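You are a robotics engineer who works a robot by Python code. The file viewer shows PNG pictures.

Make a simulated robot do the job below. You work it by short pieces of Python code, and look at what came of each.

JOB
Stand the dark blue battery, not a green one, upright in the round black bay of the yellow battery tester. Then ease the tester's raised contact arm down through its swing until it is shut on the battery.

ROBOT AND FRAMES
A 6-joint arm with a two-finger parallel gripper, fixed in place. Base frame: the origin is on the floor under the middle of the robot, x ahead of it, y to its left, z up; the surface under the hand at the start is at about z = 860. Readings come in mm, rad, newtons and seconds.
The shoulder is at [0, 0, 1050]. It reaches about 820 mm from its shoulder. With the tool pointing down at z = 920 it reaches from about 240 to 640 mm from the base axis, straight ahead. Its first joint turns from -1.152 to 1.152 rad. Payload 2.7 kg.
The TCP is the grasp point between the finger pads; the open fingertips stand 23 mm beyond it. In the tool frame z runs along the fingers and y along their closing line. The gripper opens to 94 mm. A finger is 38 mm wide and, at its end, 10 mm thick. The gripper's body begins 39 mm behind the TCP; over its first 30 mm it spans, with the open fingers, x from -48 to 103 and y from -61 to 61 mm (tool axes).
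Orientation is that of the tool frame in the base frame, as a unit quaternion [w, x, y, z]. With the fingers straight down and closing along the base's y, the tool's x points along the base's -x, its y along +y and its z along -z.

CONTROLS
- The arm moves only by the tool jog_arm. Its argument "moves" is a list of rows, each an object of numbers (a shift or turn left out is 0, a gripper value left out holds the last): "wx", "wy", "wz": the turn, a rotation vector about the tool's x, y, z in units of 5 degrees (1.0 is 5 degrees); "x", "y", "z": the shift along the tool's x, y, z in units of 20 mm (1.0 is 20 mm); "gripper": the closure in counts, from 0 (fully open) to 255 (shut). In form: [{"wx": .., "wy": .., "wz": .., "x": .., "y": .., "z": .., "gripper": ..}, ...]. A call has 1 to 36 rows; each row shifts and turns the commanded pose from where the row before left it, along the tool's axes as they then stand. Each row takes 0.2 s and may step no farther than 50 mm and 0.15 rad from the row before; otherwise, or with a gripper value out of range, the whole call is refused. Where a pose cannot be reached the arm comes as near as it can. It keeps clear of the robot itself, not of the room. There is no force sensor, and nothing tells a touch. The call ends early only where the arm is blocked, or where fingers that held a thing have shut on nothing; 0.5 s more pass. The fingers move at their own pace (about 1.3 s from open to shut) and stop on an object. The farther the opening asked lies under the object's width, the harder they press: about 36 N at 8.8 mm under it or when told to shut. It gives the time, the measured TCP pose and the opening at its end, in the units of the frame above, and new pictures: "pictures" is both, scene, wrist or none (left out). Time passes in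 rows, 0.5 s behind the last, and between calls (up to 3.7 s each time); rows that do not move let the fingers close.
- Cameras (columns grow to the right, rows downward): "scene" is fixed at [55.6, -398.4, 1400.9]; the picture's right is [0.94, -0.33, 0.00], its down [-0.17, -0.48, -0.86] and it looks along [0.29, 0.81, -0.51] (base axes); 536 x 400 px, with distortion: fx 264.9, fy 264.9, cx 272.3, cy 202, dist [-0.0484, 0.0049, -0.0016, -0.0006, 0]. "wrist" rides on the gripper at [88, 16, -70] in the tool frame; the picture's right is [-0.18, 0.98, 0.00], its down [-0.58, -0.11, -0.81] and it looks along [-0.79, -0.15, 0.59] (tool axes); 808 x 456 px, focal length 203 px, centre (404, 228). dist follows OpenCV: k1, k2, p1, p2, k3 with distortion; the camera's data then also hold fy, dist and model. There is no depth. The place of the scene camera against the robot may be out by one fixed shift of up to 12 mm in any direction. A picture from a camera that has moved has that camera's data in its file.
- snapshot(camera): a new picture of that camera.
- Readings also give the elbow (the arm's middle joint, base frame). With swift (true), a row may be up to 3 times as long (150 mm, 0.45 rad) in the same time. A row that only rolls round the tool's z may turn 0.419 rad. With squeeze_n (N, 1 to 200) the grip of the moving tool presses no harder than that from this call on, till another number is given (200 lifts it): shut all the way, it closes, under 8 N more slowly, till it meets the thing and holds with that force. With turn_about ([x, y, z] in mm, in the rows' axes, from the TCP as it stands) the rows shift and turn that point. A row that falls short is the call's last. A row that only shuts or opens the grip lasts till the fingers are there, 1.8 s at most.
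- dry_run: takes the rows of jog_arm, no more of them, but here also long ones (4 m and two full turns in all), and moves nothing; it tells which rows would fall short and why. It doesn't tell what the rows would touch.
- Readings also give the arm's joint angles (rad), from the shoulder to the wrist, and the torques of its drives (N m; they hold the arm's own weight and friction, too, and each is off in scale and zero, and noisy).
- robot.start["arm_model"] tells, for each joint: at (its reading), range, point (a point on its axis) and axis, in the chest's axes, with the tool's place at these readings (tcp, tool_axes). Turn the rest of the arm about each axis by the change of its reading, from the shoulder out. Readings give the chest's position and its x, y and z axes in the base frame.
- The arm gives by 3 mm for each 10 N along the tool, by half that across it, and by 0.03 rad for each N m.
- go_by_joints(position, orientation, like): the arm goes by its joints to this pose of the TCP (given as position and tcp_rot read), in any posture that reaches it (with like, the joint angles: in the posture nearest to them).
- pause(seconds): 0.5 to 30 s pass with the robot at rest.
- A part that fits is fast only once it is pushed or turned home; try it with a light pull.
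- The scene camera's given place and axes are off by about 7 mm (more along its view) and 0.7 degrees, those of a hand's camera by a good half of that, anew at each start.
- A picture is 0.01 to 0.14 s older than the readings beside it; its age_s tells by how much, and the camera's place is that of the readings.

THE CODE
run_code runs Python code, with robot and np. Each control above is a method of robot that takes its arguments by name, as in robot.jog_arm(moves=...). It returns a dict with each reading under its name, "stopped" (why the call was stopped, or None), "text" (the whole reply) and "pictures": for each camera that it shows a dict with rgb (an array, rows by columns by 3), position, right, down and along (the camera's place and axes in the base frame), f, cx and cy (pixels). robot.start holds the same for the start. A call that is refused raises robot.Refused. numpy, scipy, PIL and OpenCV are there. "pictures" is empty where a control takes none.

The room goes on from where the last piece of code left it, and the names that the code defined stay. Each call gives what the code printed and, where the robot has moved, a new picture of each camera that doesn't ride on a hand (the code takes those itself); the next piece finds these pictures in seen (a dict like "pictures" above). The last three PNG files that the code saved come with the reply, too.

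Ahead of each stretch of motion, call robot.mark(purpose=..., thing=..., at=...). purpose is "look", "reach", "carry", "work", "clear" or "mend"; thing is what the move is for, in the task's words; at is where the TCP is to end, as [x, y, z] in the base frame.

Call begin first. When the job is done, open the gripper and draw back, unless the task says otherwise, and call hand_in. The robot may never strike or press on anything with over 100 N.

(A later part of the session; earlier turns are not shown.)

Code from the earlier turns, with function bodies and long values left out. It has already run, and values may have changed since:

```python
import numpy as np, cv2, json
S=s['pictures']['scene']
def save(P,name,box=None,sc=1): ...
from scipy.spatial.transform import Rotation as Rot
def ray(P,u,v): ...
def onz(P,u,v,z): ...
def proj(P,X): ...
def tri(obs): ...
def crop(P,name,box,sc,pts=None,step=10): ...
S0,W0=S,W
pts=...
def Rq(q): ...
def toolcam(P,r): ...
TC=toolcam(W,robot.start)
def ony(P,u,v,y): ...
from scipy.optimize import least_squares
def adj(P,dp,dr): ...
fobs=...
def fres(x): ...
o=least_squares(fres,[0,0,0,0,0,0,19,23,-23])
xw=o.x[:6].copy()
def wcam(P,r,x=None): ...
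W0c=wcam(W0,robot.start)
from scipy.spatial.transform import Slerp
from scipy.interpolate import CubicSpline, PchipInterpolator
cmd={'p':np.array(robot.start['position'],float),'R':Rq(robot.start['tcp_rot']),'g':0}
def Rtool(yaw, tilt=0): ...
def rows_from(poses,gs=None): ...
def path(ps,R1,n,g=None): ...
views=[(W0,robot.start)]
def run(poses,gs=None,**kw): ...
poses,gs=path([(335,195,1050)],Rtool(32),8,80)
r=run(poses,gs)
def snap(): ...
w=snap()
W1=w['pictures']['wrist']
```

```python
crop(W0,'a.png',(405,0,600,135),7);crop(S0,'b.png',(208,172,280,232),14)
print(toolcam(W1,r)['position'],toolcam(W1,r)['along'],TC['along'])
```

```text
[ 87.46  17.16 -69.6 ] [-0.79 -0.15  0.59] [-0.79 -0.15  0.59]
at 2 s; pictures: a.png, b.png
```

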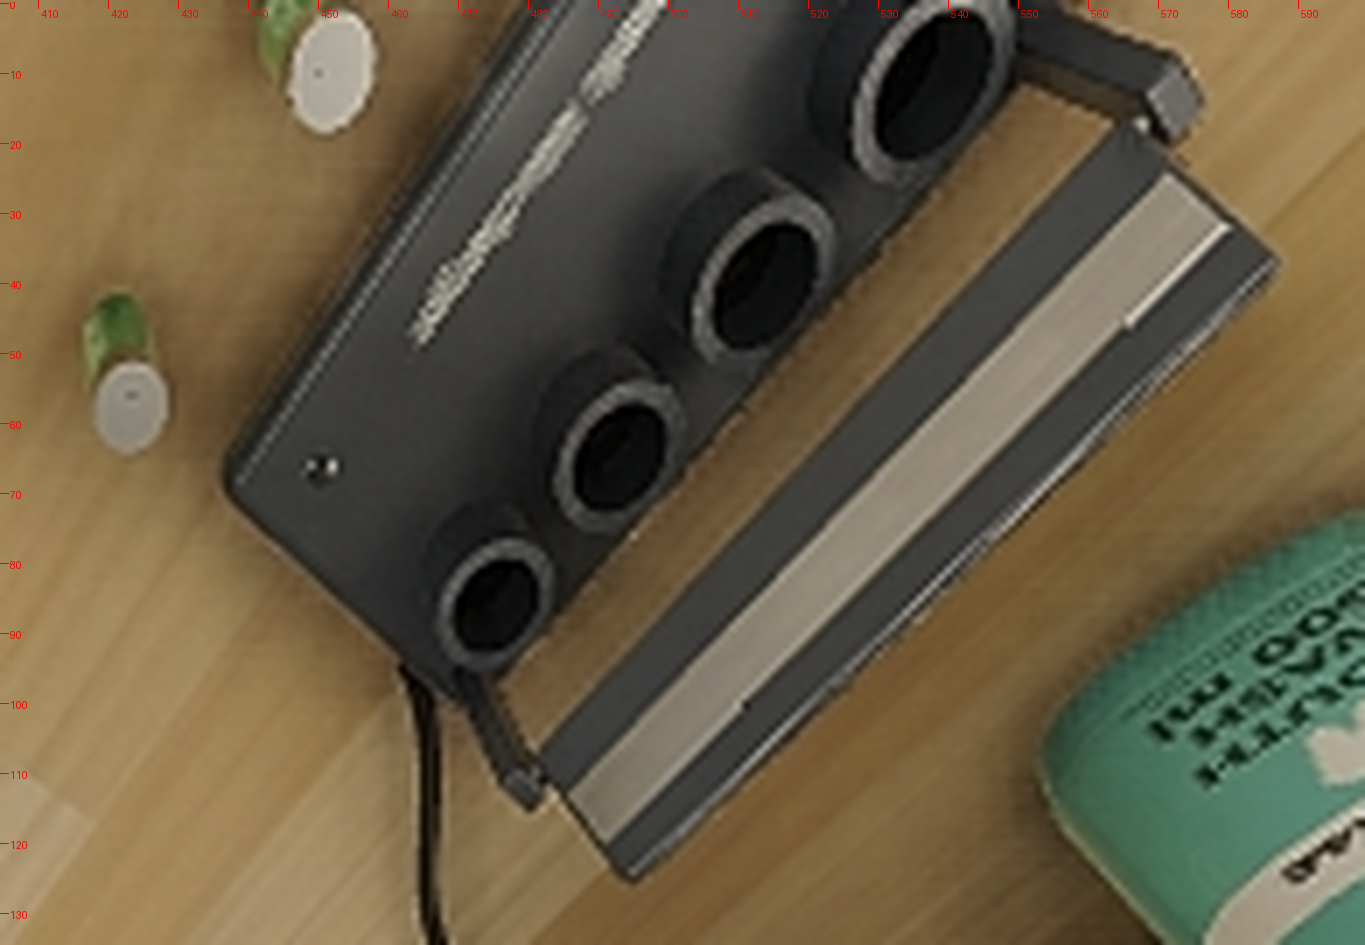

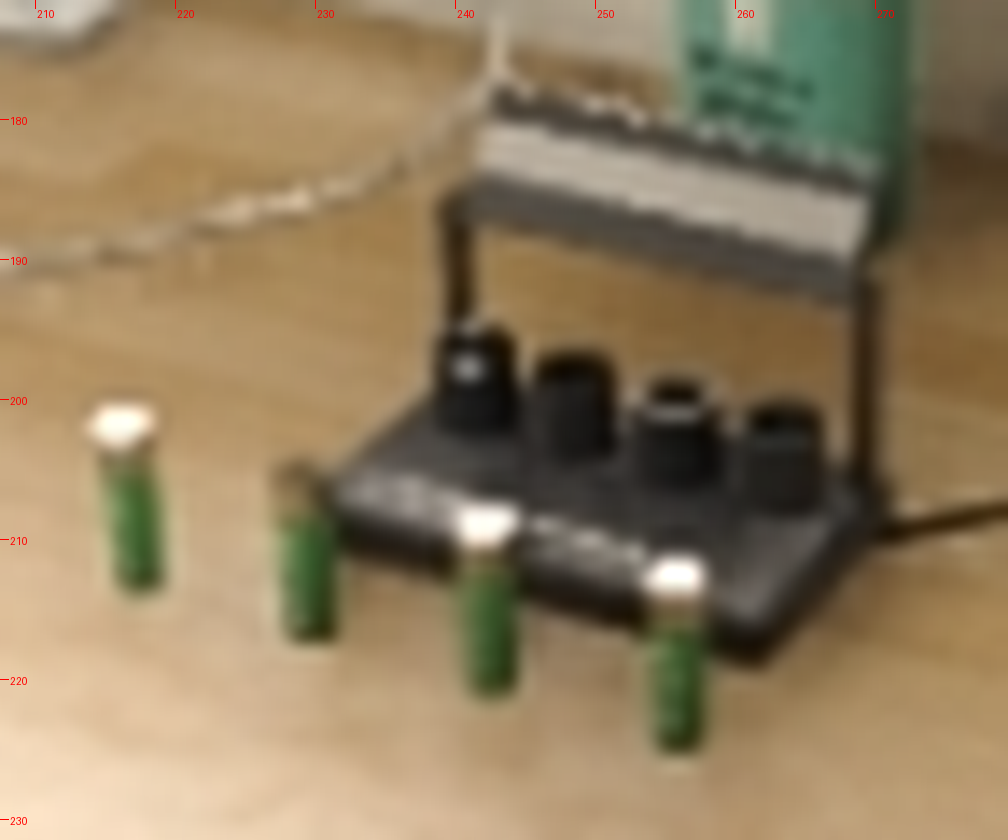

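```python
V={'w0':(W0,robot.start),'w1':(W1,r)}
O={}
for k,(a,b) in pts.items():
    if k in('bat_top','bat_bot','bay_top','armTL','armTR','postL','postR','FL','FR','BR','BL'): O[k]={'s':a,'w0':b}
O['bat_top']['w1']=(316.7,109.2);O['bat_bot']['w1']=(327,89.3);O['bay_top']['w1']=(426.5,209.5)
O['postL']['w1']=(444.8,228);O['postR']['w1']=(419,235);O['FL']['w1']=(433,156);O['FR']['w1']=(385.7,173.5);O['BR']['w1']=(410,211.7);O['BL']['w1']=(450,201.3)
O['button']={'s':(312.5,227.2),'w0':(379.5,160),'w1':(412.3,175)}
O['armBL']={'w0':(414.5,186.3),'w1':(441,226.3),'s':(316,203.3)};O['armBR']={'w0':(405.2,195.3),'w1':(421.2,231.3),'s':(326,205.3)}
O['d1']={'w0':(393,154.3),'w1':(431.7,177)};O['d2']={'w0':(399.5,158.3),'w1':(434.7,184.7)};O['d3']={'w0':(387.7,174),'w1':(406.5,193.5)};O['d4']={'w0':(381.5,170.7),'w1':(402.5,186.6)}
O['g1']={'s':(255.7,212.5),'w0':(423.2,57.7),'w1':(582,100.5)};O['g2']={'s':(242.2,208.7),'w0':(452,9.7),'w1':(655.3,73.4)};O['g3']={'s':(229,205.3),'w1':(744.3,40.4)}
O['c1']={'s':(263.5,201.2),'w0':(475.4,85.7),'w1':(577.5,161.2)};O['c2']={'s':(255.8,199.6),'w0':(492.8,64.5),'w1':(607.8,151.8)};O['c3']={'s':(248.5,197.8),'w0':(513.4,40),'w1':(641.2,141.8)};O['c4']={'s':(241.4,196),'w0':(537.8,11.3),'w1':(677,131.2)}
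O['led']={'w0':(450.4,66.3),'w1':(569.3,124.8)}
O['s1']={'w0':(571.5,24.3),'w1':(706.5,166.5)};O['s2']={'w0':(580,32),'w1':(711.8,178.6)};O['s3']={'w0':(485.5,113),'w1':(581,196.5)};O['s4']={'w0':(490.8,120),'w1':(584.7,207.6)}
FO=[(94.1,k,uv) for k,uv in fobs]+[(64.3,(1,-1,0),(337.2,166.5)),(64.3,(-1,-1,0),(359.7,207)),(64.3,(1,1,0),(450.8,147))]
from scipy.sparse import lil_matrix
def pj(P,X):
    if 'dist' in P: return proj(P,X)[0]
    d=X-P['position'];z=d@P['along'];return np.array([P['cx']+P['f']*(d@P['right'])/z,P['cy']+P['f']*(d@P['down'])/z])
def BA(extra=None,verbose=True):
    global C,X3,xw,TCc,xs
    vs=list(V);ks=list(O)
    def cams(x):
        C={'s':adj(S0,x[9:12],x[12:15])}
        for i,v in enumerate(vs): C[v]=adj(wcam(*V[v],x[:6]),x[15+6*i:18+6*i],x[18+6*i:21+6*i])
        return C
    n0=15+6*len(vs);x0=np.zeros(n0);x0[:6]=xw;x0[6:9]=[18.5,23,-26];C=cams(x0)
    x0=np.r_[x0,np.concatenate([tri([(C[v],*uv) for v,uv in O[k].items()])[0] for k in ks])]
    T0=dict(TC);T0['position']=np.mean([toolcam(*V[v])['position'] for v in vs]+[np.array([88,16,-70.])]*2,0)
    for k in('right','down','along'):T0[k]=np.mean([toolcam(*V[v])[k] for v in vs],0)
    def res(x):
        C=cams(x);X=x[n0:].reshape(-1,3);r=[]
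        for k,Xk in zip(ks,X):
            sg=1.0 if k in('FL','FR','BR','BL','postL','postR','bat_bot','armBL','armBR','armTL','armTR') else 0.4
            for v,uv in O[k].items(): r+=list((pj(C[v],Xk)-uv)/sg)
        T=adj(T0,x[:3],x[3:6]);hw,z0,z1=x[6:9]
        for g,(a,b,c),uv in FO: r+=list((pj(T,np.array([a*hw,b*g/2,z1 if c else z0]))-uv)/0.8)
        r+=list(x[:3]/4)+list(x[3:6]/0.007)+[(hw-19)/.7,(z0-23)/.5,(z1+23)/5]+list(x[9:12]/10)+list(x[12:15]/0.012)
        for i in range(len(vs)): r+=list(x[15+6*i:18+6*i]/0.6)+list(x[18+6*i:21+6*i]/0.002)
        return np.array(r)
    o=least_squares(res,x0,loss='soft_l1',f_scale=1.5,x_scale='jac');x=o.x;C=cams(x);X3=dict(zip(ks,x[n0:].reshape(-1,3)));xw=x[:6].copy();xs=x[9:15].copy();TCc=adj(T0,x[:3],x[3:6])
    sd=np.sqrt(np.diag(np.linalg.inv(o.jac.T@o.jac)))
    print('wrist',x[:3],np.degrees(x[3:6]),x[6:9],'scene',x[9:12],np.degrees(x[12:15]),'cost',o.cost)
    for i,v in enumerate(vs):print(v,x[15+6*i:18+6*i],np.degrees(x[18+6*i:21+6*i]))
    if verbose:
        for k,s_ in zip(ks,sd[n0:].reshape(-1,3)): print(k,X3[k],s_,{v:round(float(np.linalg.norm(pj(C[v],X3[k])-uv)),1) for v,uv in O[k].items()})
BA()
```

```text
wrist [-4.14  2.45 -5.7 ] [-0.39 -0.22 -0.12] [ 17.93  23.11 -27.44] scene [6.22 8.59 0.8 ] [ 0.01 -0.33 -0.17] cost 14.6112726463084
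w0 [-0.03  0.2  -0.15] [0.04 0.03 0.05]
w1 [ 0.01 -0.22  0.14] [-0.   -0.02 -0.04]
bat_top [376.49 117.94 900.49] [1.6  1.3  2.71] {'s': 0.1, 'w0': 0.4, 'w1': 0.1}
bat_bot [376.12 117.93 852.01] [2.18 1.71 4.13] {'s': 0.1, 'w0': 0.8, 'w1': 0.4}
bay_top [481.7  296.82 896.76] [2.17 1.43 2.67] {'s': 0.1, 'w0': 0.1, 'w1': 0.2}
armTL [496.85 336.22 957.6 ] [4.23 2.41 4.24] {'s': 0.0, 'w0': 0.0}
armTR [521.86 310.3  957.78] [4.34 2.46 4.18] {'s': 0.1, 'w0': 0.1}
postL [479.68 326.2  928.65] [3.38 2.26 3.56] {'s': 0.7, 'w0': 0.2, 'w1': 0.3}
postR [512.26 294.68 929.15] [3.81 2.17 3.66] {'s': 0.6, 'w0': 0.2, 'w1': 0.4}
FL [400.23 268.44 870.12] [2.62 1.86 4.25] {'s': 1.0, 'w0': 0.4, 'w1': 0.4}
FR [454.96 215.25 868.08] [3.2  1.75 4.26] {'s': 0.4, 'w0': 0.5, 'w1': 0.5}
BR [527.27 287.32 866.35] [4.2  2.39 4.58] {'s': 0.2, 'w0': 0.8, 'w1': 0.7}
BL [473.34 341.53 869.86] [3.51 2.54 4.35] {'s': 0.4, 'w0': 0.2, 'w1': 0.3}
button [437.04 252.25 877.55] [1.91 1.26 2.73] {'s': 0.1, 'w0': 0.1, 'w1': 0.1}
armBL [482.42 321.28 925.57] [3.42 2.24 3.57] {'w0': 0.6, 'w1': 0.3, 's': 0.3}
armBR [507.01 296.59 925.33] [3.75 2.17 3.65] {'w0': 0.2, 'w1': 0.2, 's': 0.3}
d1 [432.62 283.63 873.09] [1.99 1.34 2.92] {'w0': 0.2, 'w1': 0.2}
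d2 [444.89 295.48 873.28] [2.08 1.4  2.95] {'w0': 0.2, 'w1': 0.1}
d3 [480.07 259.85 873.53] [2.51 1.39 3.22] {'w0': 0.3, 'w1': 0.2}
d4 [468.14 248.   873.28] [2.42 1.33 3.21] {'w0': 0.4, 'w1': 0.2}
g1 [271.32 364.2  904.5 ] [1.21 1.17 1.87] {'s': 0.3, 'w0': 0.1, 'w1': 0.0}
g2 [232.11 403.12 905.03] [1.3  1.21 1.9 ] {'s': 0.1, 'w0': 0.0, 'w1': 0.0}
g3 [192.35 444.89 903.11] [1.71 4.3  3.71] {'s': 0.1, 'w1': 0.0}
c1 [323.47 441.05 896.52] [1.47 1.53 2.27] {'s': 0.3, 'w0': 0.4, 'w1': 0.2}
c2 [300.18 463.31 896.46] [1.48 1.57 2.27] {'s': 0.1, 'w0': 0.2, 'w1': 0.2}
c3 [276.94 485.92 896.9 ] [1.51 1.62 2.3 ] {'s': 0.0, 'w0': 0.1, 'w1': 0.1}
c4 [254.12 509.2  896.69] [1.57 1.72 2.39] {'s': 0.1, 'w0': 0.2, 'w1': 0.2}
led [298.14 405.97 873.1 ] [1.42 1.42 2.29] {'w0': 0.2, 'w1': 0.2}
s1 [263.71 532.49 938.79] [1.52 1.8  2.24] {'w0': 0.1, 'w1': 0.1}
s2 [268.95 537.79 951.21] [1.5  1.82 2.19] {'w0': 0.0, 'w1': 0.0}
s3 [346.   448.99 938.64] [1.42 1.49 2.04] {'w0': 0.2, 'w1': 0.2}
s4 [351.42 454.32 951.52] [1.42 1.49 1.98] {'w0': 0.1, 'w1': 0.1}
at 2 s; pictures: none, as the robot has not moved
```

```python
robot.mark(purpose='reach',thing='dark blue battery',at=[370,112,908])
poses,gs=path([(364,125,990),(370.1,111.6,950)],Rtool(45),8,150)
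r2=run(poses,gs)
W2=snap()['pictures']['wrist'];V['w2']=(W2,r2)
save(W2,'w.png',None,2);crop(wcam(W2,r2),'a.png',(335,110,455,250),8,pts=list(X3.values()))
```

```text
time: 4.1
position: [369.5, 112.3, 949.7]
tcp_rot: [-0.001, -0.381, 0.925, 0.0]
grip_width: 38.6
joint angles: [-0.421, 0.38, 0.0, 2.012, 0.0, 0.752, -0.361]
joint torques: [0.65, -9.92, 1.17, -5.13, -0.23, -0.03, 0.05]
elbow: [131.3, 60.4, 1336.2]
joints allow a turn about the tool's z of: [3.316, -2.618]
chest position: [0.3, -0.1, 1050.2]
chest axes: [[1.0, 0.0, 0.0], [0.0, 1.0, 0.0], [0.0, 0.0, 1.0]]
stopped None err [-0.6  0.7 -0.3] [-0.04  0.11 -0.23]
{} [ 296.4   60.9 1020.1]
at 4 s; pictures: scene, w.png, a.png
```

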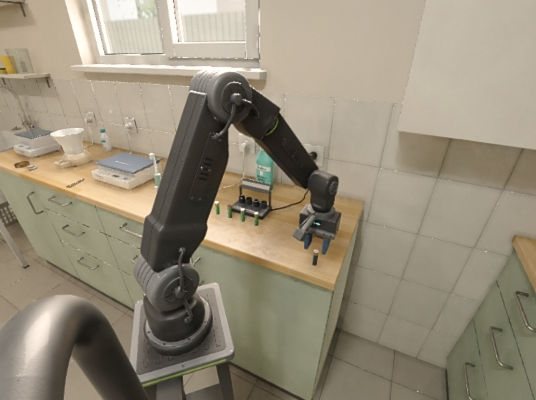

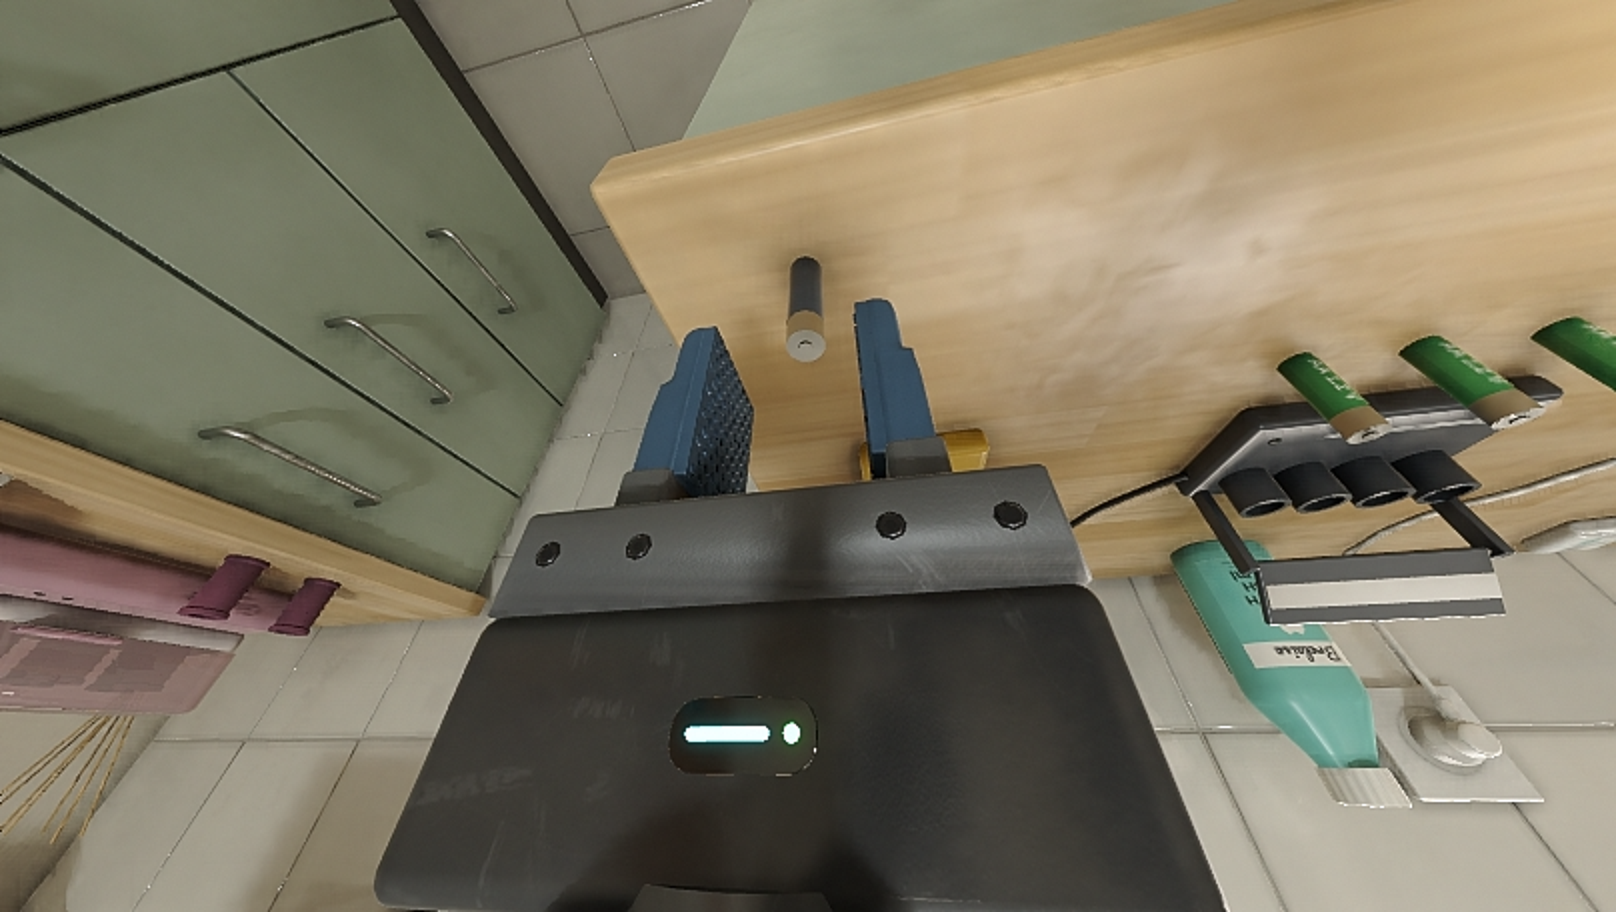

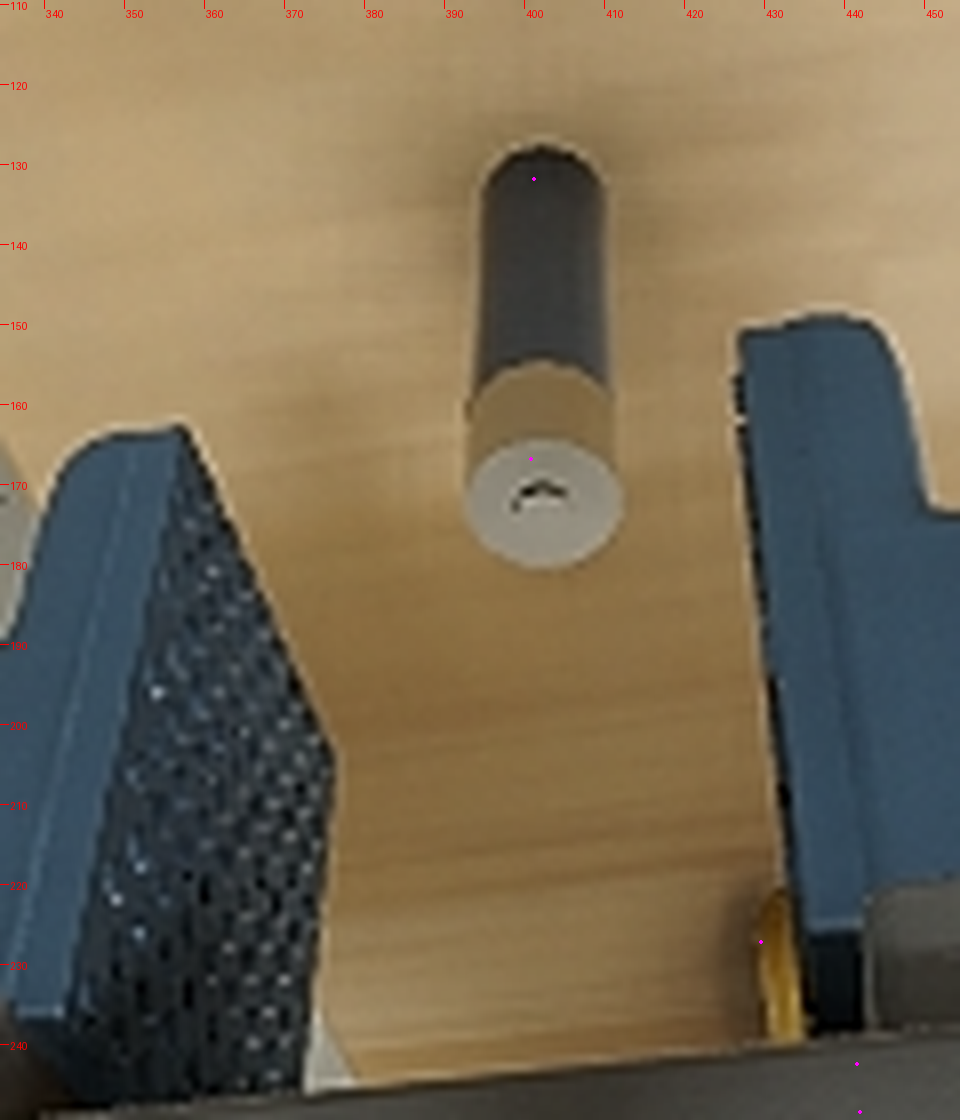

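```python
crop(wcam(W2,r2),'a.png',(580,170,800,325),6,pts=list(X3.values()))
```

```text
at 4 s; pictures: a.png
```

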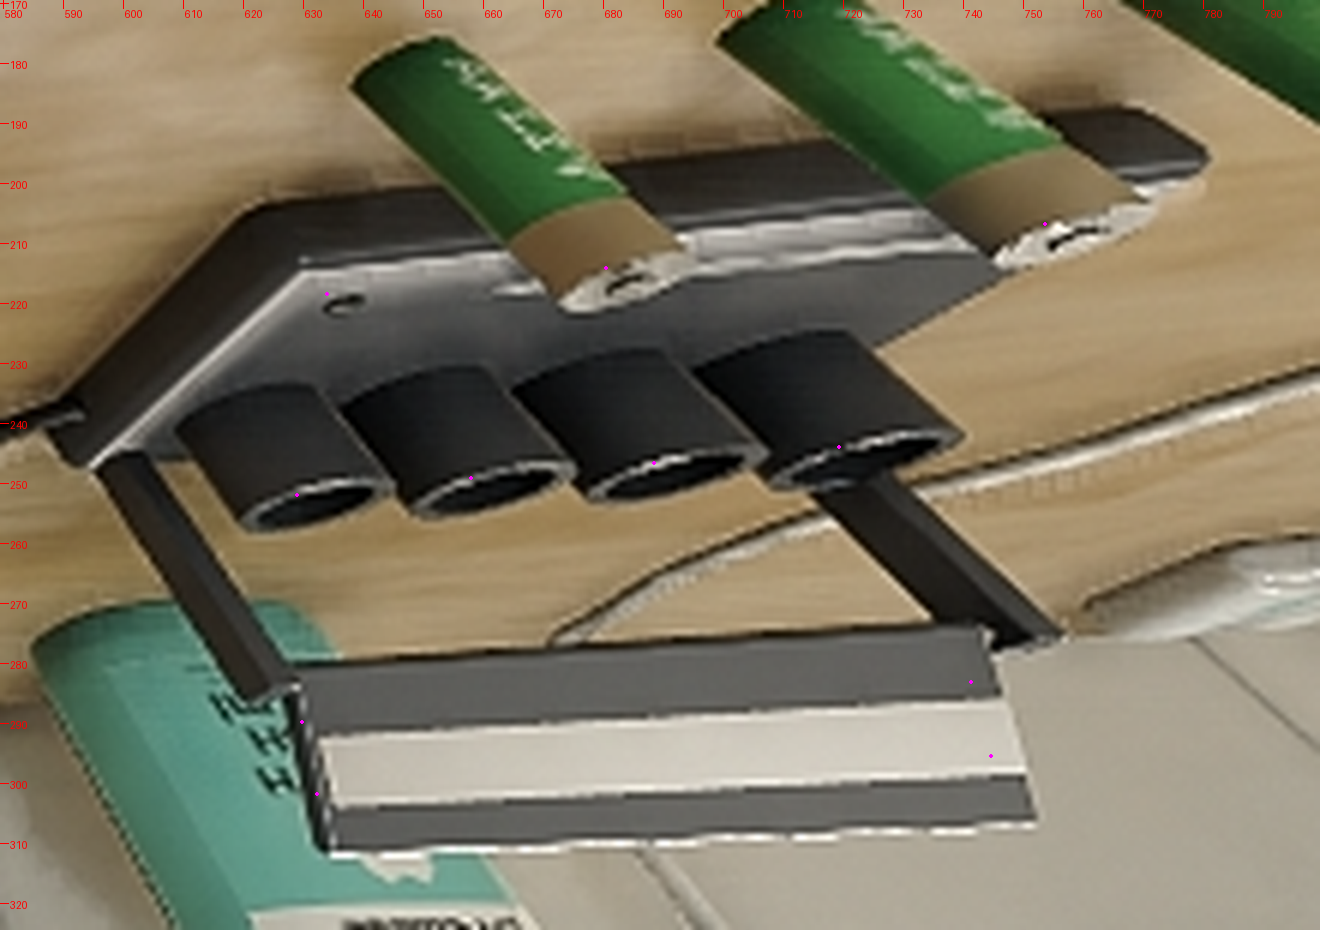

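```python
for k,uv in dict(bat_top=(402.5,172.3),bat_bot=(402.3,135),g1=(684,216.2),g2=(759,208.4),c1=(632.3,253.5),c2=(661.7,251.1),c3=(692.2,248.6),c4=(724.2,246.1),led=(637,220.5),s1=(746.8,285.5),s2=(750.4,298.2),s3=(632.5,292.4),s4=(635.3,304.2)).items(): O[k]['w2']=uv
FO+=[(38.6,(1,-1,0),(357.5,162.6)),(38.6,(-1,-1,0),(376.7,204)),(38.6,(1,1,0),(426.6,150.5)),(38.6,(1,-1,1),(343,236.6)),(38.6,(1,1,1),(435,225.8))]
BA()
```

```text
wrist [-4.16  3.03 -5.08] [-0.23 -0.43  0.01] [ 17.91  23.1  -27.26] scene [ 6.87 16.36  0.13] [-0.17 -0.57 -0.18] cost 24.317577349613842
w0 [ 0.02  0.12 -0.15] [-0.    0.    0.08]
w1 [ 0.2  -0.41  1.2 ] [ 0.05 -0.06  0.09]
w2 [-0.25  0.23 -0.75] [-0.07  0.04 -0.19]
bat_top [375.87 119.07 905.33] [0.96 0.67 1.55] {'s': 0.2, 'w0': 0.6, 'w1': 0.2, 'w2': 0.3}
bat_bot [375.87 118.83 856.26] [1.4  0.97 2.65] {'s': 0.1, 'w0': 0.8, 'w1': 0.3, 'w2': 0.1}
bay_top [480.45 295.94 900.84] [1.72 1.28 2.12] {'s': 0.1, 'w0': 0.1, 'w1': 0.2}
armTL [495.19 335.21 961.1 ] [3.97 2.32 3.94] {'s': 0.0, 'w0': 0.0}
armTR [519.89 309.48 961.5 ] [4.03 2.38 3.84] {'s': 0.1, 'w0': 0.1}
postL [478.45 325.15 932.25] [3.11 2.16 3.22] {'s': 0.7, 'w0': 0.1, 'w1': 0.3}
postR [510.58 293.85 933.03] [3.49 2.06 3.3 ] {'s': 0.6, 'w0': 0.1, 'w1': 0.3}
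FL [399.89 267.84 874.08] [2.39 1.74 3.84] {'s': 1.0, 'w0': 0.4, 'w1': 0.4}
FR [453.87 215.11 872.64] [2.89 1.59 3.77] {'s': 0.3, 'w0': 0.5, 'w1': 0.5}
BR [525.54 286.42 871.11] [3.87 2.25 4.13] {'s': 0.2, 'w0': 0.8, 'w1': 0.7}
BL [472.31 340.2  874.12] [3.25 2.4  3.94] {'s': 0.4, 'w0': 0.2, 'w1': 0.3}
button [436.22 251.78 881.73] [1.49 1.09 2.12] {'s': 0.1, 'w0': 0.1, 'w1': 0.1}
armBL [481.16 320.26 929.22] [3.16 2.14 3.23] {'w0': 0.6, 'w1': 0.3, 's': 0.4}
armBR [505.41 295.74 929.22] [3.44 2.06 3.28] {'w0': 0.2, 'w1': 0.2, 's': 0.2}
d1 [432.04 282.89 877.07] [1.65 1.18 2.42] {'w0': 0.2, 'w1': 0.2}
d2 [444.18 294.62 877.32] [1.74 1.24 2.45] {'w0': 0.2, 'w1': 0.2}
d3 [478.85 259.27 877.94] [2.12 1.21 2.69] {'w0': 0.3, 'w1': 0.2}
d4 [467.03 247.54 877.65] [2.04 1.15 2.68] {'w0': 0.4, 'w1': 0.2}
g1 [272.34 363.37 906.42] [1.03 0.98 1.36] {'s': 0.3, 'w0': 0.1, 'w1': 0.1, 'w2': 0.1}
g2 [233.27 401.87 906.95] [1.14 1.03 1.46] {'s': 0.1, 'w0': 0.2, 'w1': 0.1, 'w2': 0.3}
g3 [193.99 442.79 905.41] [1.55 4.18 3.45] {'s': 0.1, 'w1': 0.0}
c1 [323.78 439.2  899.19] [1.23 1.28 1.65] {'s': 0.3, 'w0': 0.3, 'w1': 0.5, 'w2': 0.3}
c2 [300.83 461.23 899.3 ] [1.28 1.31 1.67] {'s': 0.1, 'w0': 0.2, 'w1': 0.2, 'w2': 0.1}
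c3 [277.97 483.91 899.35] [1.34 1.36 1.73] {'s': 0.0, 'w0': 0.0, 'w1': 0.2, 'w2': 0.1}
c4 [255.25 506.65 899.52] [1.41 1.45 1.8 ] {'s': 0.1, 'w0': 0.2, 'w1': 0.3, 'w2': 0.1}
led [299.07 404.52 875.94] [1.19 1.19 1.61] {'w0': 0.3, 'w1': 0.1, 'w2': 0.1}
s1 [264.52 529.8  941.16] [1.37 1.51 1.73] {'w0': 0.0, 'w1': 0.1, 'w2': 0.1}
s2 [269.62 534.94 953.63] [1.36 1.53 1.71] {'w0': 0.1, 'w1': 0.2, 'w2': 0.1}
s3 [346.48 447.43 941.02] [1.18 1.26 1.55] {'w0': 0.1, 'w1': 0.4, 'w2': 0.3}
s4 [351.67 452.74 953.7 ] [1.17 1.26 1.53] {'w0': 0.1, 'w1': 0.2, 'w2': 0.1}
at 4 s; pictures: none, as the robot has not moved
```

```python
robot.mark(purpose='reach',thing='dark blue battery',at=[370,112,911])
poses,gs=path([(370.0,111.9,911)],None,4,175)
poses.append(poses[-1]);gs.append(255)
r3=run(poses,gs,squeeze_n=20)
W3=snap()['pictures']['wrist']
crop(wcam(W3,r3),'a.png',(335,120,455,250),8,pts=[X3['bat_top'],X3['bat_bot']])
crop(r3['pictures']['scene'],'b.png',(285,200,350,275),12)
```

```text
time: 6.8
position: [368.5, 111.5, 911.5]
tcp_rot: [0.001, -0.381, 0.925, -0.003]
grip_width: 12.6
joint angles: [-0.421, 0.466, 0.0, 2.037, -0.01, 0.635, -0.353]
joint torques: [0.72, -10.19, 0.92, -4.93, -0.21, 0.02, -0.04]
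elbow: [152.6, 65.2, 1321.6]
joints allow a turn about the tool's z of: [3.316, -2.618]
chest position: [0.3, -0.1, 1050.2]
chest axes: [[1.0, 0.0, 0.0], [0.0, 1.0, 0.0], [0.0, 0.0, 1.0]]
stopped None err [-1.5 -0.4  0.5] [-0.27 -0.24 -0.23]
{} [296.4  60.8 981.2]
at 7 s; pictures: scene, a.png, b.png
```

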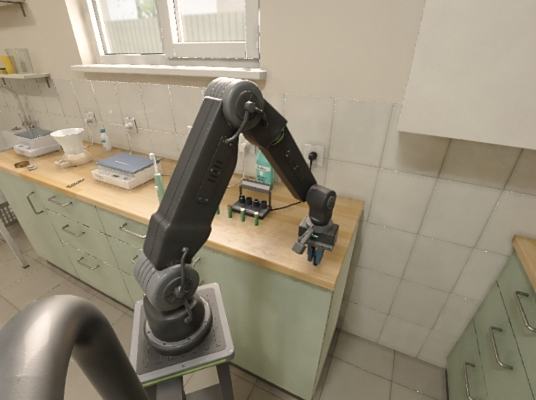

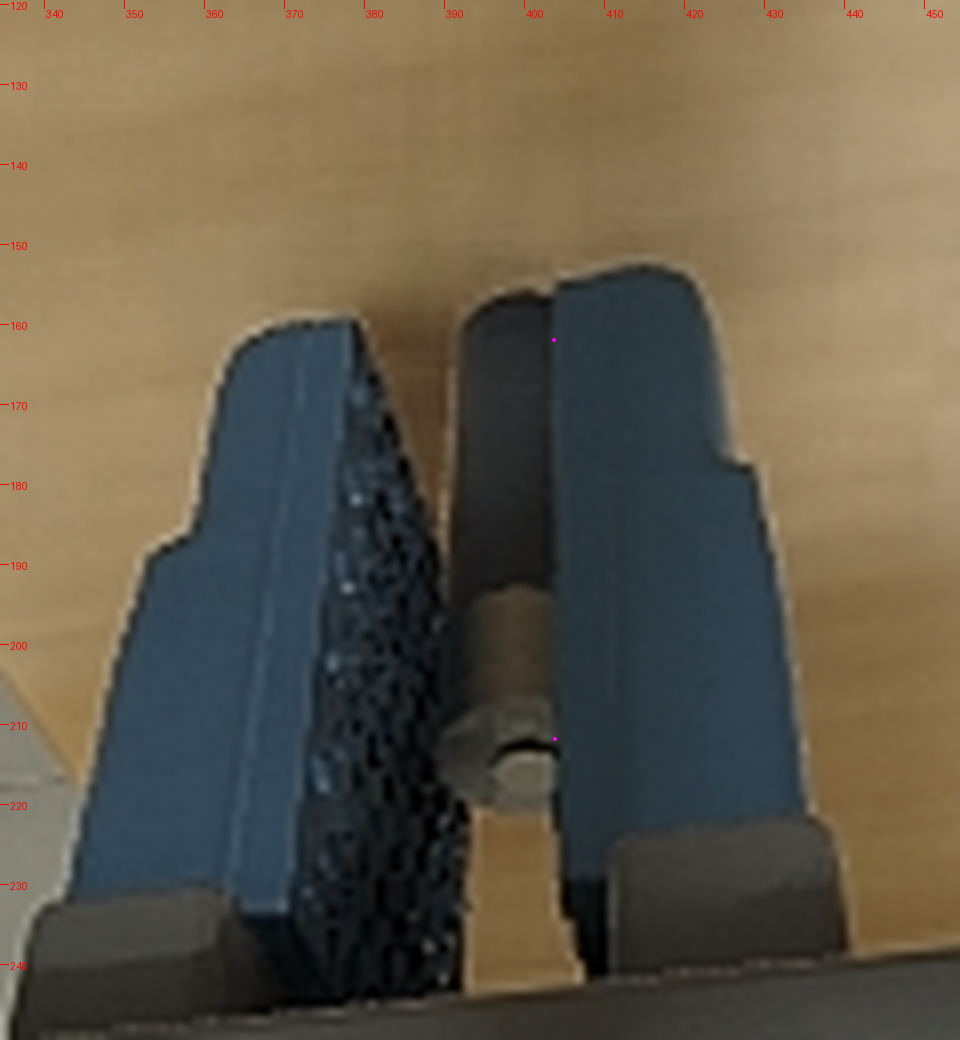

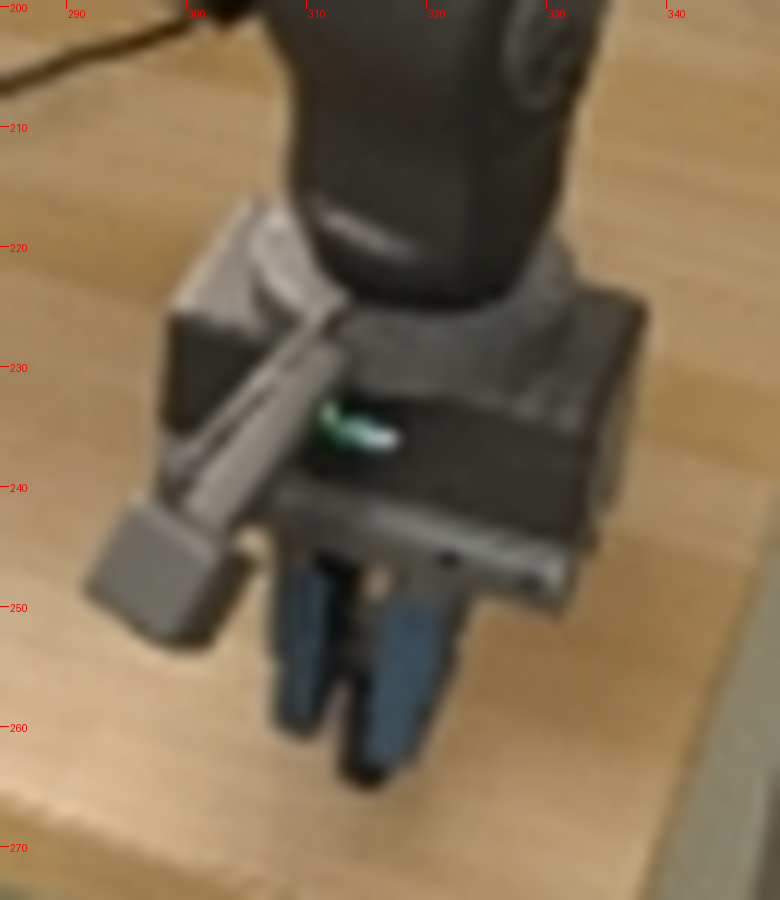

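```python
for z in (4,5.5,7): print(onz(TCc,400.8,213.8,z),onz(TCc,400.8,163.5,z+49.3))
robot.mark(purpose='carry',thing='dark blue battery',at=[474,290,932])
poses,gs=path([(372,115,945),(415,195,995),(474.1,289.6,990)],None,13)
print(np.array([p for p,_ in poses]))
print(robot.dry_run(moves=rows_from(poses,gs))['text'])
r4=run(poses,gs)
W4=snap()['pictures']['wrist'];V['w4']=(W4,r4)
save(W4,'w.png',None,2);crop(wcam(W4,r4),'a.png',(325,35,485,250),6,pts=list(X3.values()))
```

```text
[-8.91  0.01  4.  ] [-9.32 -0.24 53.3 ]
[-10.67  -0.36   5.5 ] [-10.41  -0.47  54.8 ]
[-12.44  -0.72   7.  ] [-11.5   -0.69  56.3 ]
[[370.17 112.16 920.77]
 [371.01 113.45 935.39]
 [372.86 116.47 949.63]
 [378.6  127.22 964.44]
 [388.85 146.76 979.15]
 [401.89 171.3  990.5 ]
 [414.92 194.86 995.  ]
 [427.11 215.59 994.94]
 [439.32 235.58 994.57]
 [450.87 253.93 993.73]
 [461.02 269.7  992.47]
 [469.01 281.91 991.08]
 [474.1  289.6  990.  ]]
every row is in reach
time: 9.8
position: [473.9, 290.5, 990.4]
tcp_rot: [0.001, -0.381, 0.925, -0.003]
grip_width: 12.8
joint angles: [-0.641, 0.784, 0.0, 1.173, -0.007, 1.185, -0.14]
joint torques: [0.5, -15.02, 1.18, -6.59, -0.41, -0.08, 0.09]
elbow: [196.2, 146.5, 1256.0]
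joints allow a turn about the tool's z of: [3.142, -2.793]
chest position: [0.3, -0.1, 1050.2]
chest axes: [[1.0, 0.0, 0.0], [0.0, 1.0, 0.0], [0.0, 0.0, 1.0]]
stopped None err [-0.2  0.9  0.4] [-0.27 -0.24 -0.23]
{} [ 399.8  240.  1059.8]
at 10 s; pictures: scene, w.png, a.png
```

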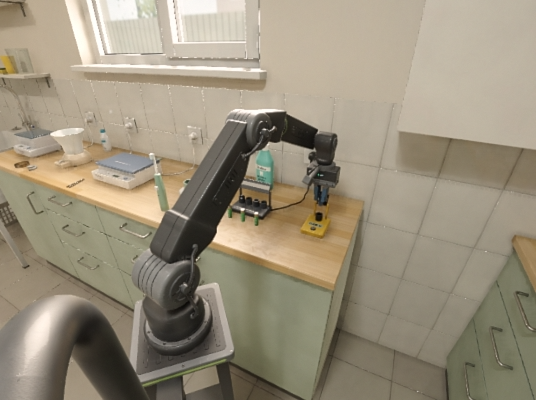

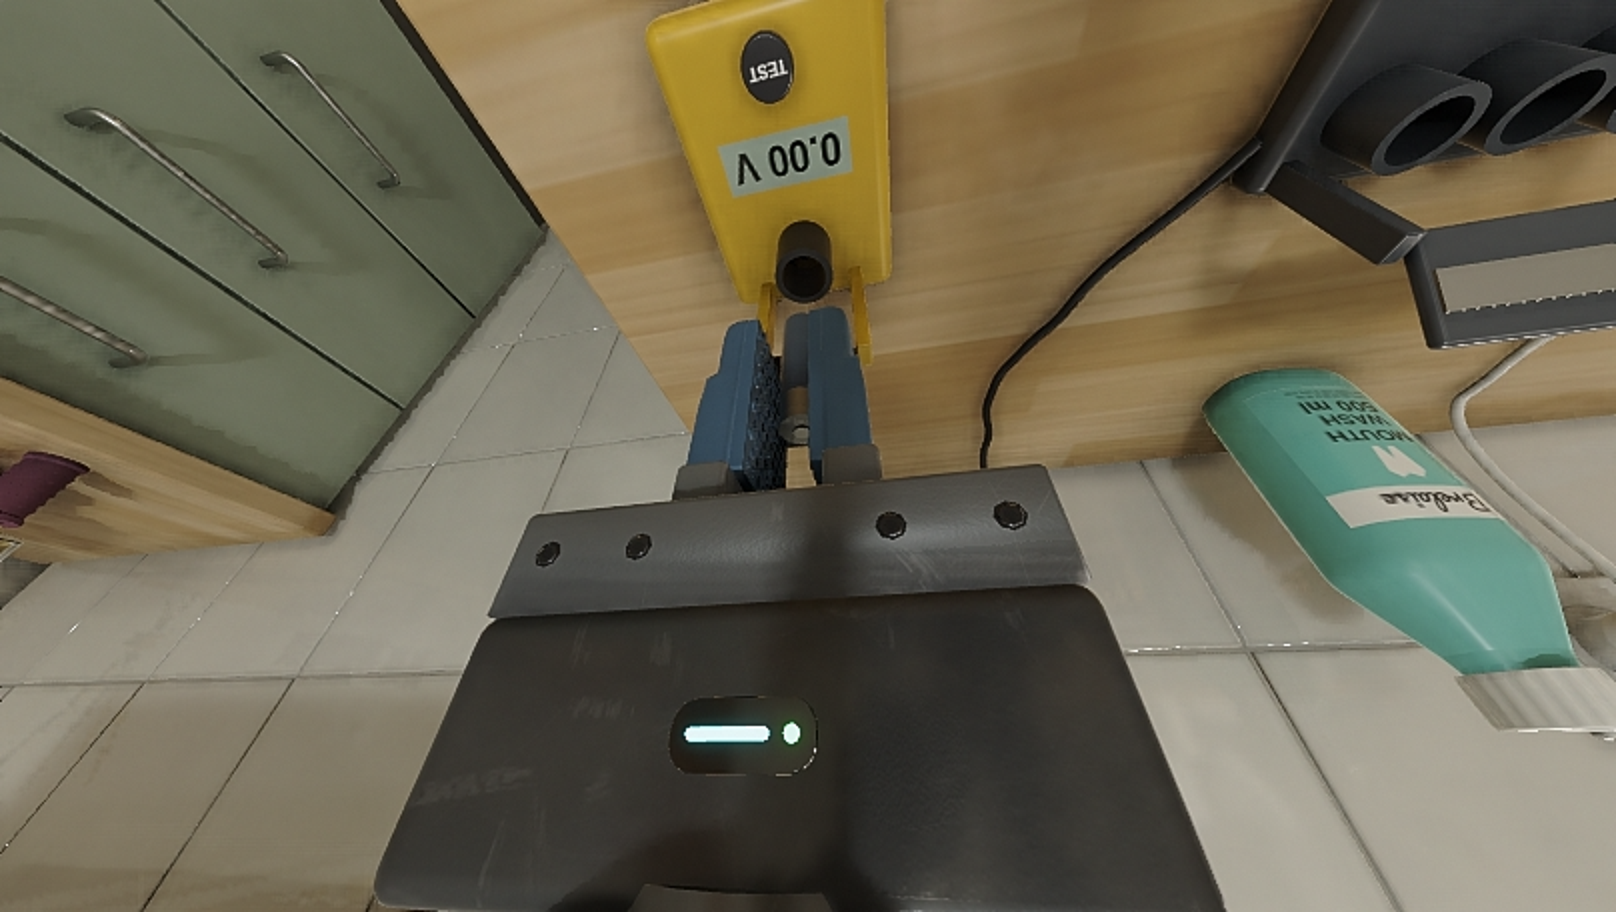

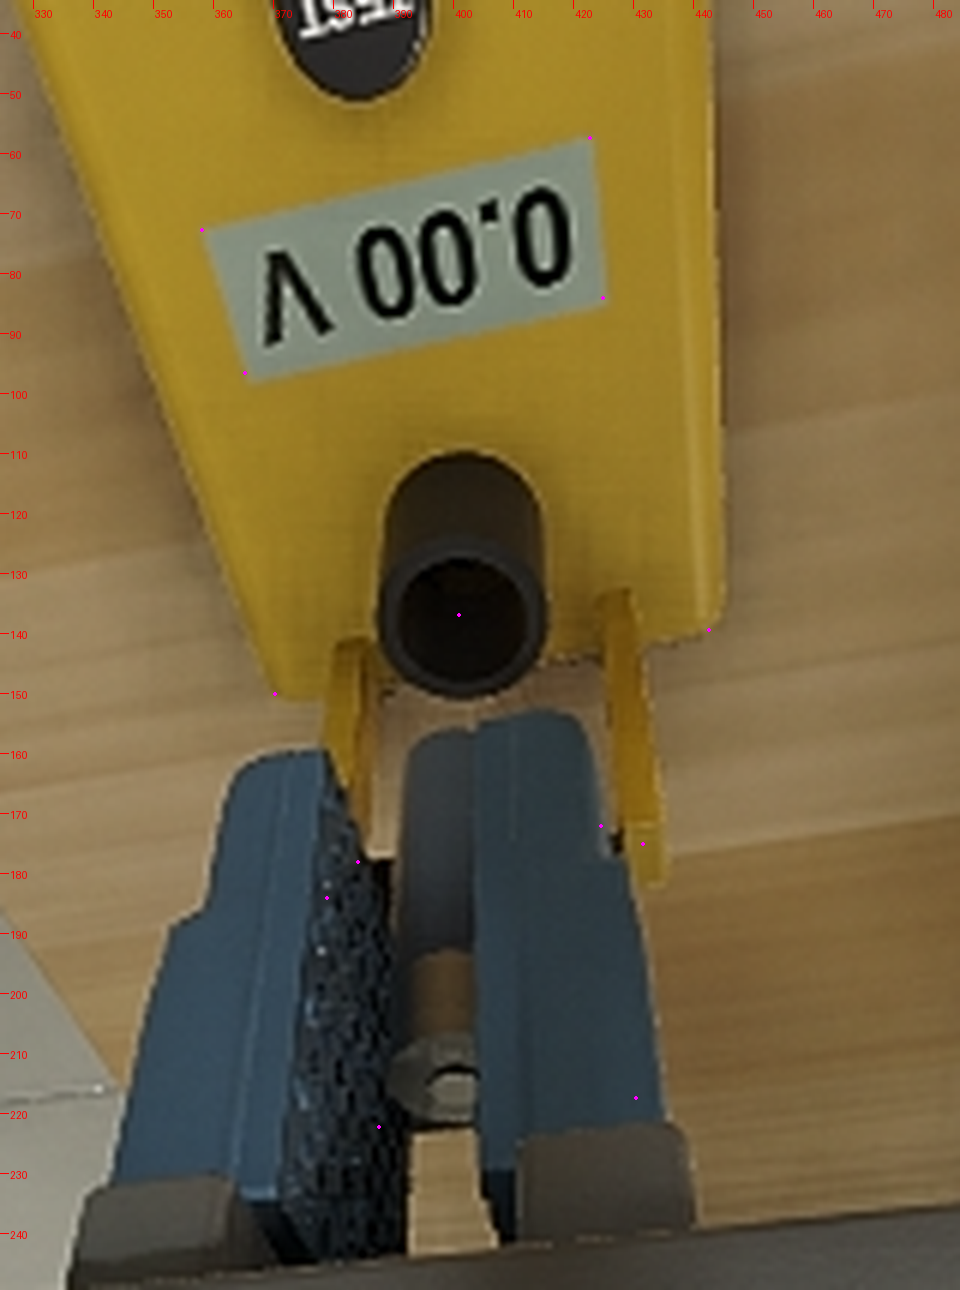

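```python
for k,uv in dict(bay_top=(401.6,138.2),d1=(423.3,57.2),d2=(425.8,85.3),d3=(365.8,98.3),d4=(358.3,72.6),postL=(432.5,176.7)).items(): O[k]['w4']=uv
FO+=[(12.8,(1,-1,0),(378.8,159.4)),(12.8,(1,1,0),(403.5,155))]
BA(verbose=False)
for k in ('bay_top','d1','d2','d3','d4','postL','postR','armBL','armBR','armTL','armTR','bat_top','bat_bot'):print(k,X3[k])
def circ(c,r,n=24,R=np.eye(3)):
    a=np.linspace(0,2*np.pi,n,endpoint=False);return list(np.array(c)+r*np.stack([np.cos(a),np.sin(a),0*a],1)@R.T)
def bright(P,g=0.55):
    Q=dict(P);Q['rgb']=(255*(P['rgb']/255.)**g).astype(np.uint8);return Q
R4=Rq(r4['tcp_rot']);p4=C['w4']['position']-R4@TCc['position'];print('tcp by cam',p4)
bt=np.array([-10,0,5.]);bb=np.array([-10,0,54.3])
crop(bright(C['w4']),'a.png',(365,100,445,230),9,pts=circ(X3['bay_top'],9)+circ(X3['bay_top'],12)+circ(X3['bay_top']-[0,0,23.5],12)+circ(p4+R4@bt,7,24,R4)+circ(p4+R4@bb,7,24,R4))
print('bay in tool',R4.T@(X3['bay_top']-p4),'bat bottom',p4+R4@bb)
crop(C['w4'],'b.png',(660,10,808,180),6,pts=list(X3.values()))
```

```text
wrist [-4.11  2.99 -5.01] [-0.25 -0.52  0.01] [ 17.91  23.1  -27.16] scene [ 6.68 16.21 -0.51] [-0.1  -0.63 -0.18] cost 28.015518439603614
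w0 [-0.05  0.15 -0.08] [0.01 0.01 0.09]
w1 [ 0.18 -0.33  1.43] [ 0.07 -0.07  0.1 ]
w2 [-0.15  0.35 -0.58] [-0.05  0.03 -0.18]
w4 [ 0.01 -0.21 -0.2 ] [-0.03  0.01 -0.02]
bay_top [480.74 296.52 901.5 ]
d1 [431.6  282.68 878.36]
d2 [444.36 295.21 878.08]
d3 [479.67 259.88 878.07]
d4 [466.31 247.51 879.2 ]
postL [478.7  325.77 933.15]
postR [510.63 294.1  933.76]
armBL [481.2  320.49 929.97]
armBR [505.46 296.   929.95]
armTL [495.21 335.4  961.79]
armTR [519.92 309.7  962.18]
bat_top [376.12 119.38 905.56]
bat_bot [376.15 119.21 856.54]
tcp by cam [473.92 290.16 989.87]
bay in tool [-9.35  0.26 88.37] bat bottom [481.24 296.95 935.57]
at 10 s; pictures: a.png, b.png
```

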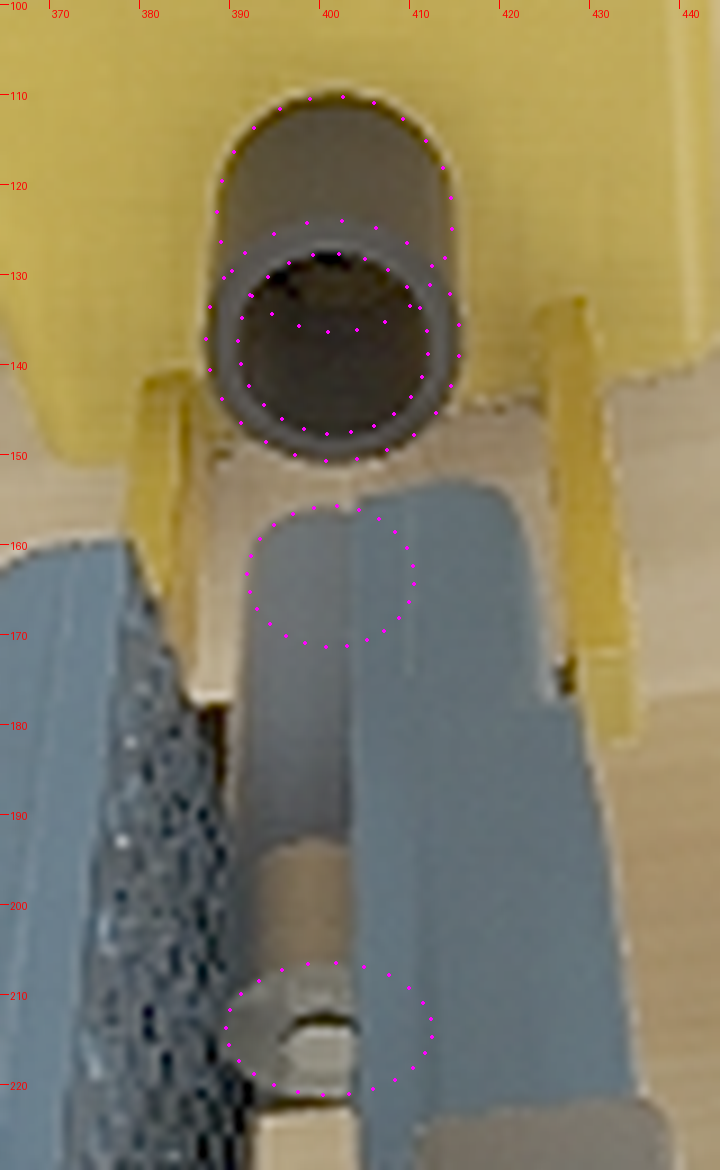

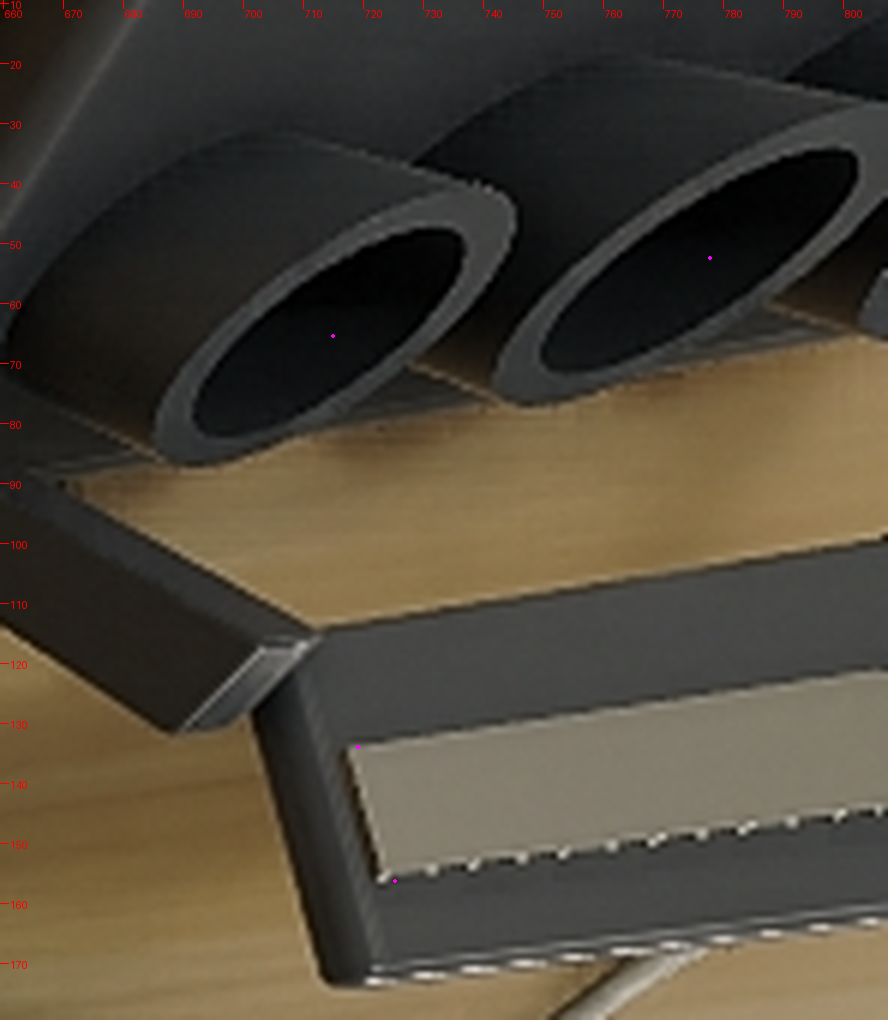

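```python
poses,gs=path([cmd['p']+[-0.5,-0.5,-31.5]],None,4)
r5=run(poses,gs)
W5=snap()['pictures']['wrist'];C5=wcam(W5,r5);R5=Rq(r5['tcp_rot']);p5=C5['position']-R5@TCc['position'];print(p5,p5+R5@bb)
crop(bright(C5),'a.png',(340,60,460,230),7,pts=circ(X3['bay_top'],9)+circ(X3['bay_top'],12)+circ(X3['bay_top']-[0,0,23.5],12)+[X3[k] for k in('d1','d2','d3','d4','postL','postR')])
crop(bright(C5),'b.png',(375,125,430,185),16)
```

```text
time: 10.9
position: [472.5, 288.8, 959.7]
tcp_rot: [0.001, -0.381, 0.925, -0.003]
grip_width: 12.8
joint angles: [-0.637, 0.819, 0.0, 1.211, -0.007, 1.112, -0.141]
joint torques: [1.05, -14.99, 0.77, -6.51, -0.4, -0.12, 0.03]
elbow: [204.0, 152.9, 1246.1]
joints allow a turn about the tool's z of: [3.142, -2.793]
chest position: [0.3, -0.1, 1050.2]
chest axes: [[1.0, 0.0, 0.0], [0.0, 1.0, 0.0], [0.0, 0.0, 1.0]]
stopped None err [-1.1 -0.3  1.2] [-0.27 -0.24 -0.23]
{} [ 400.9  238.8 1029.2]
[475.01 289.17 959.47] [482.33 295.95 905.17]
at 11 s; pictures: scene, a.png, b.png
```

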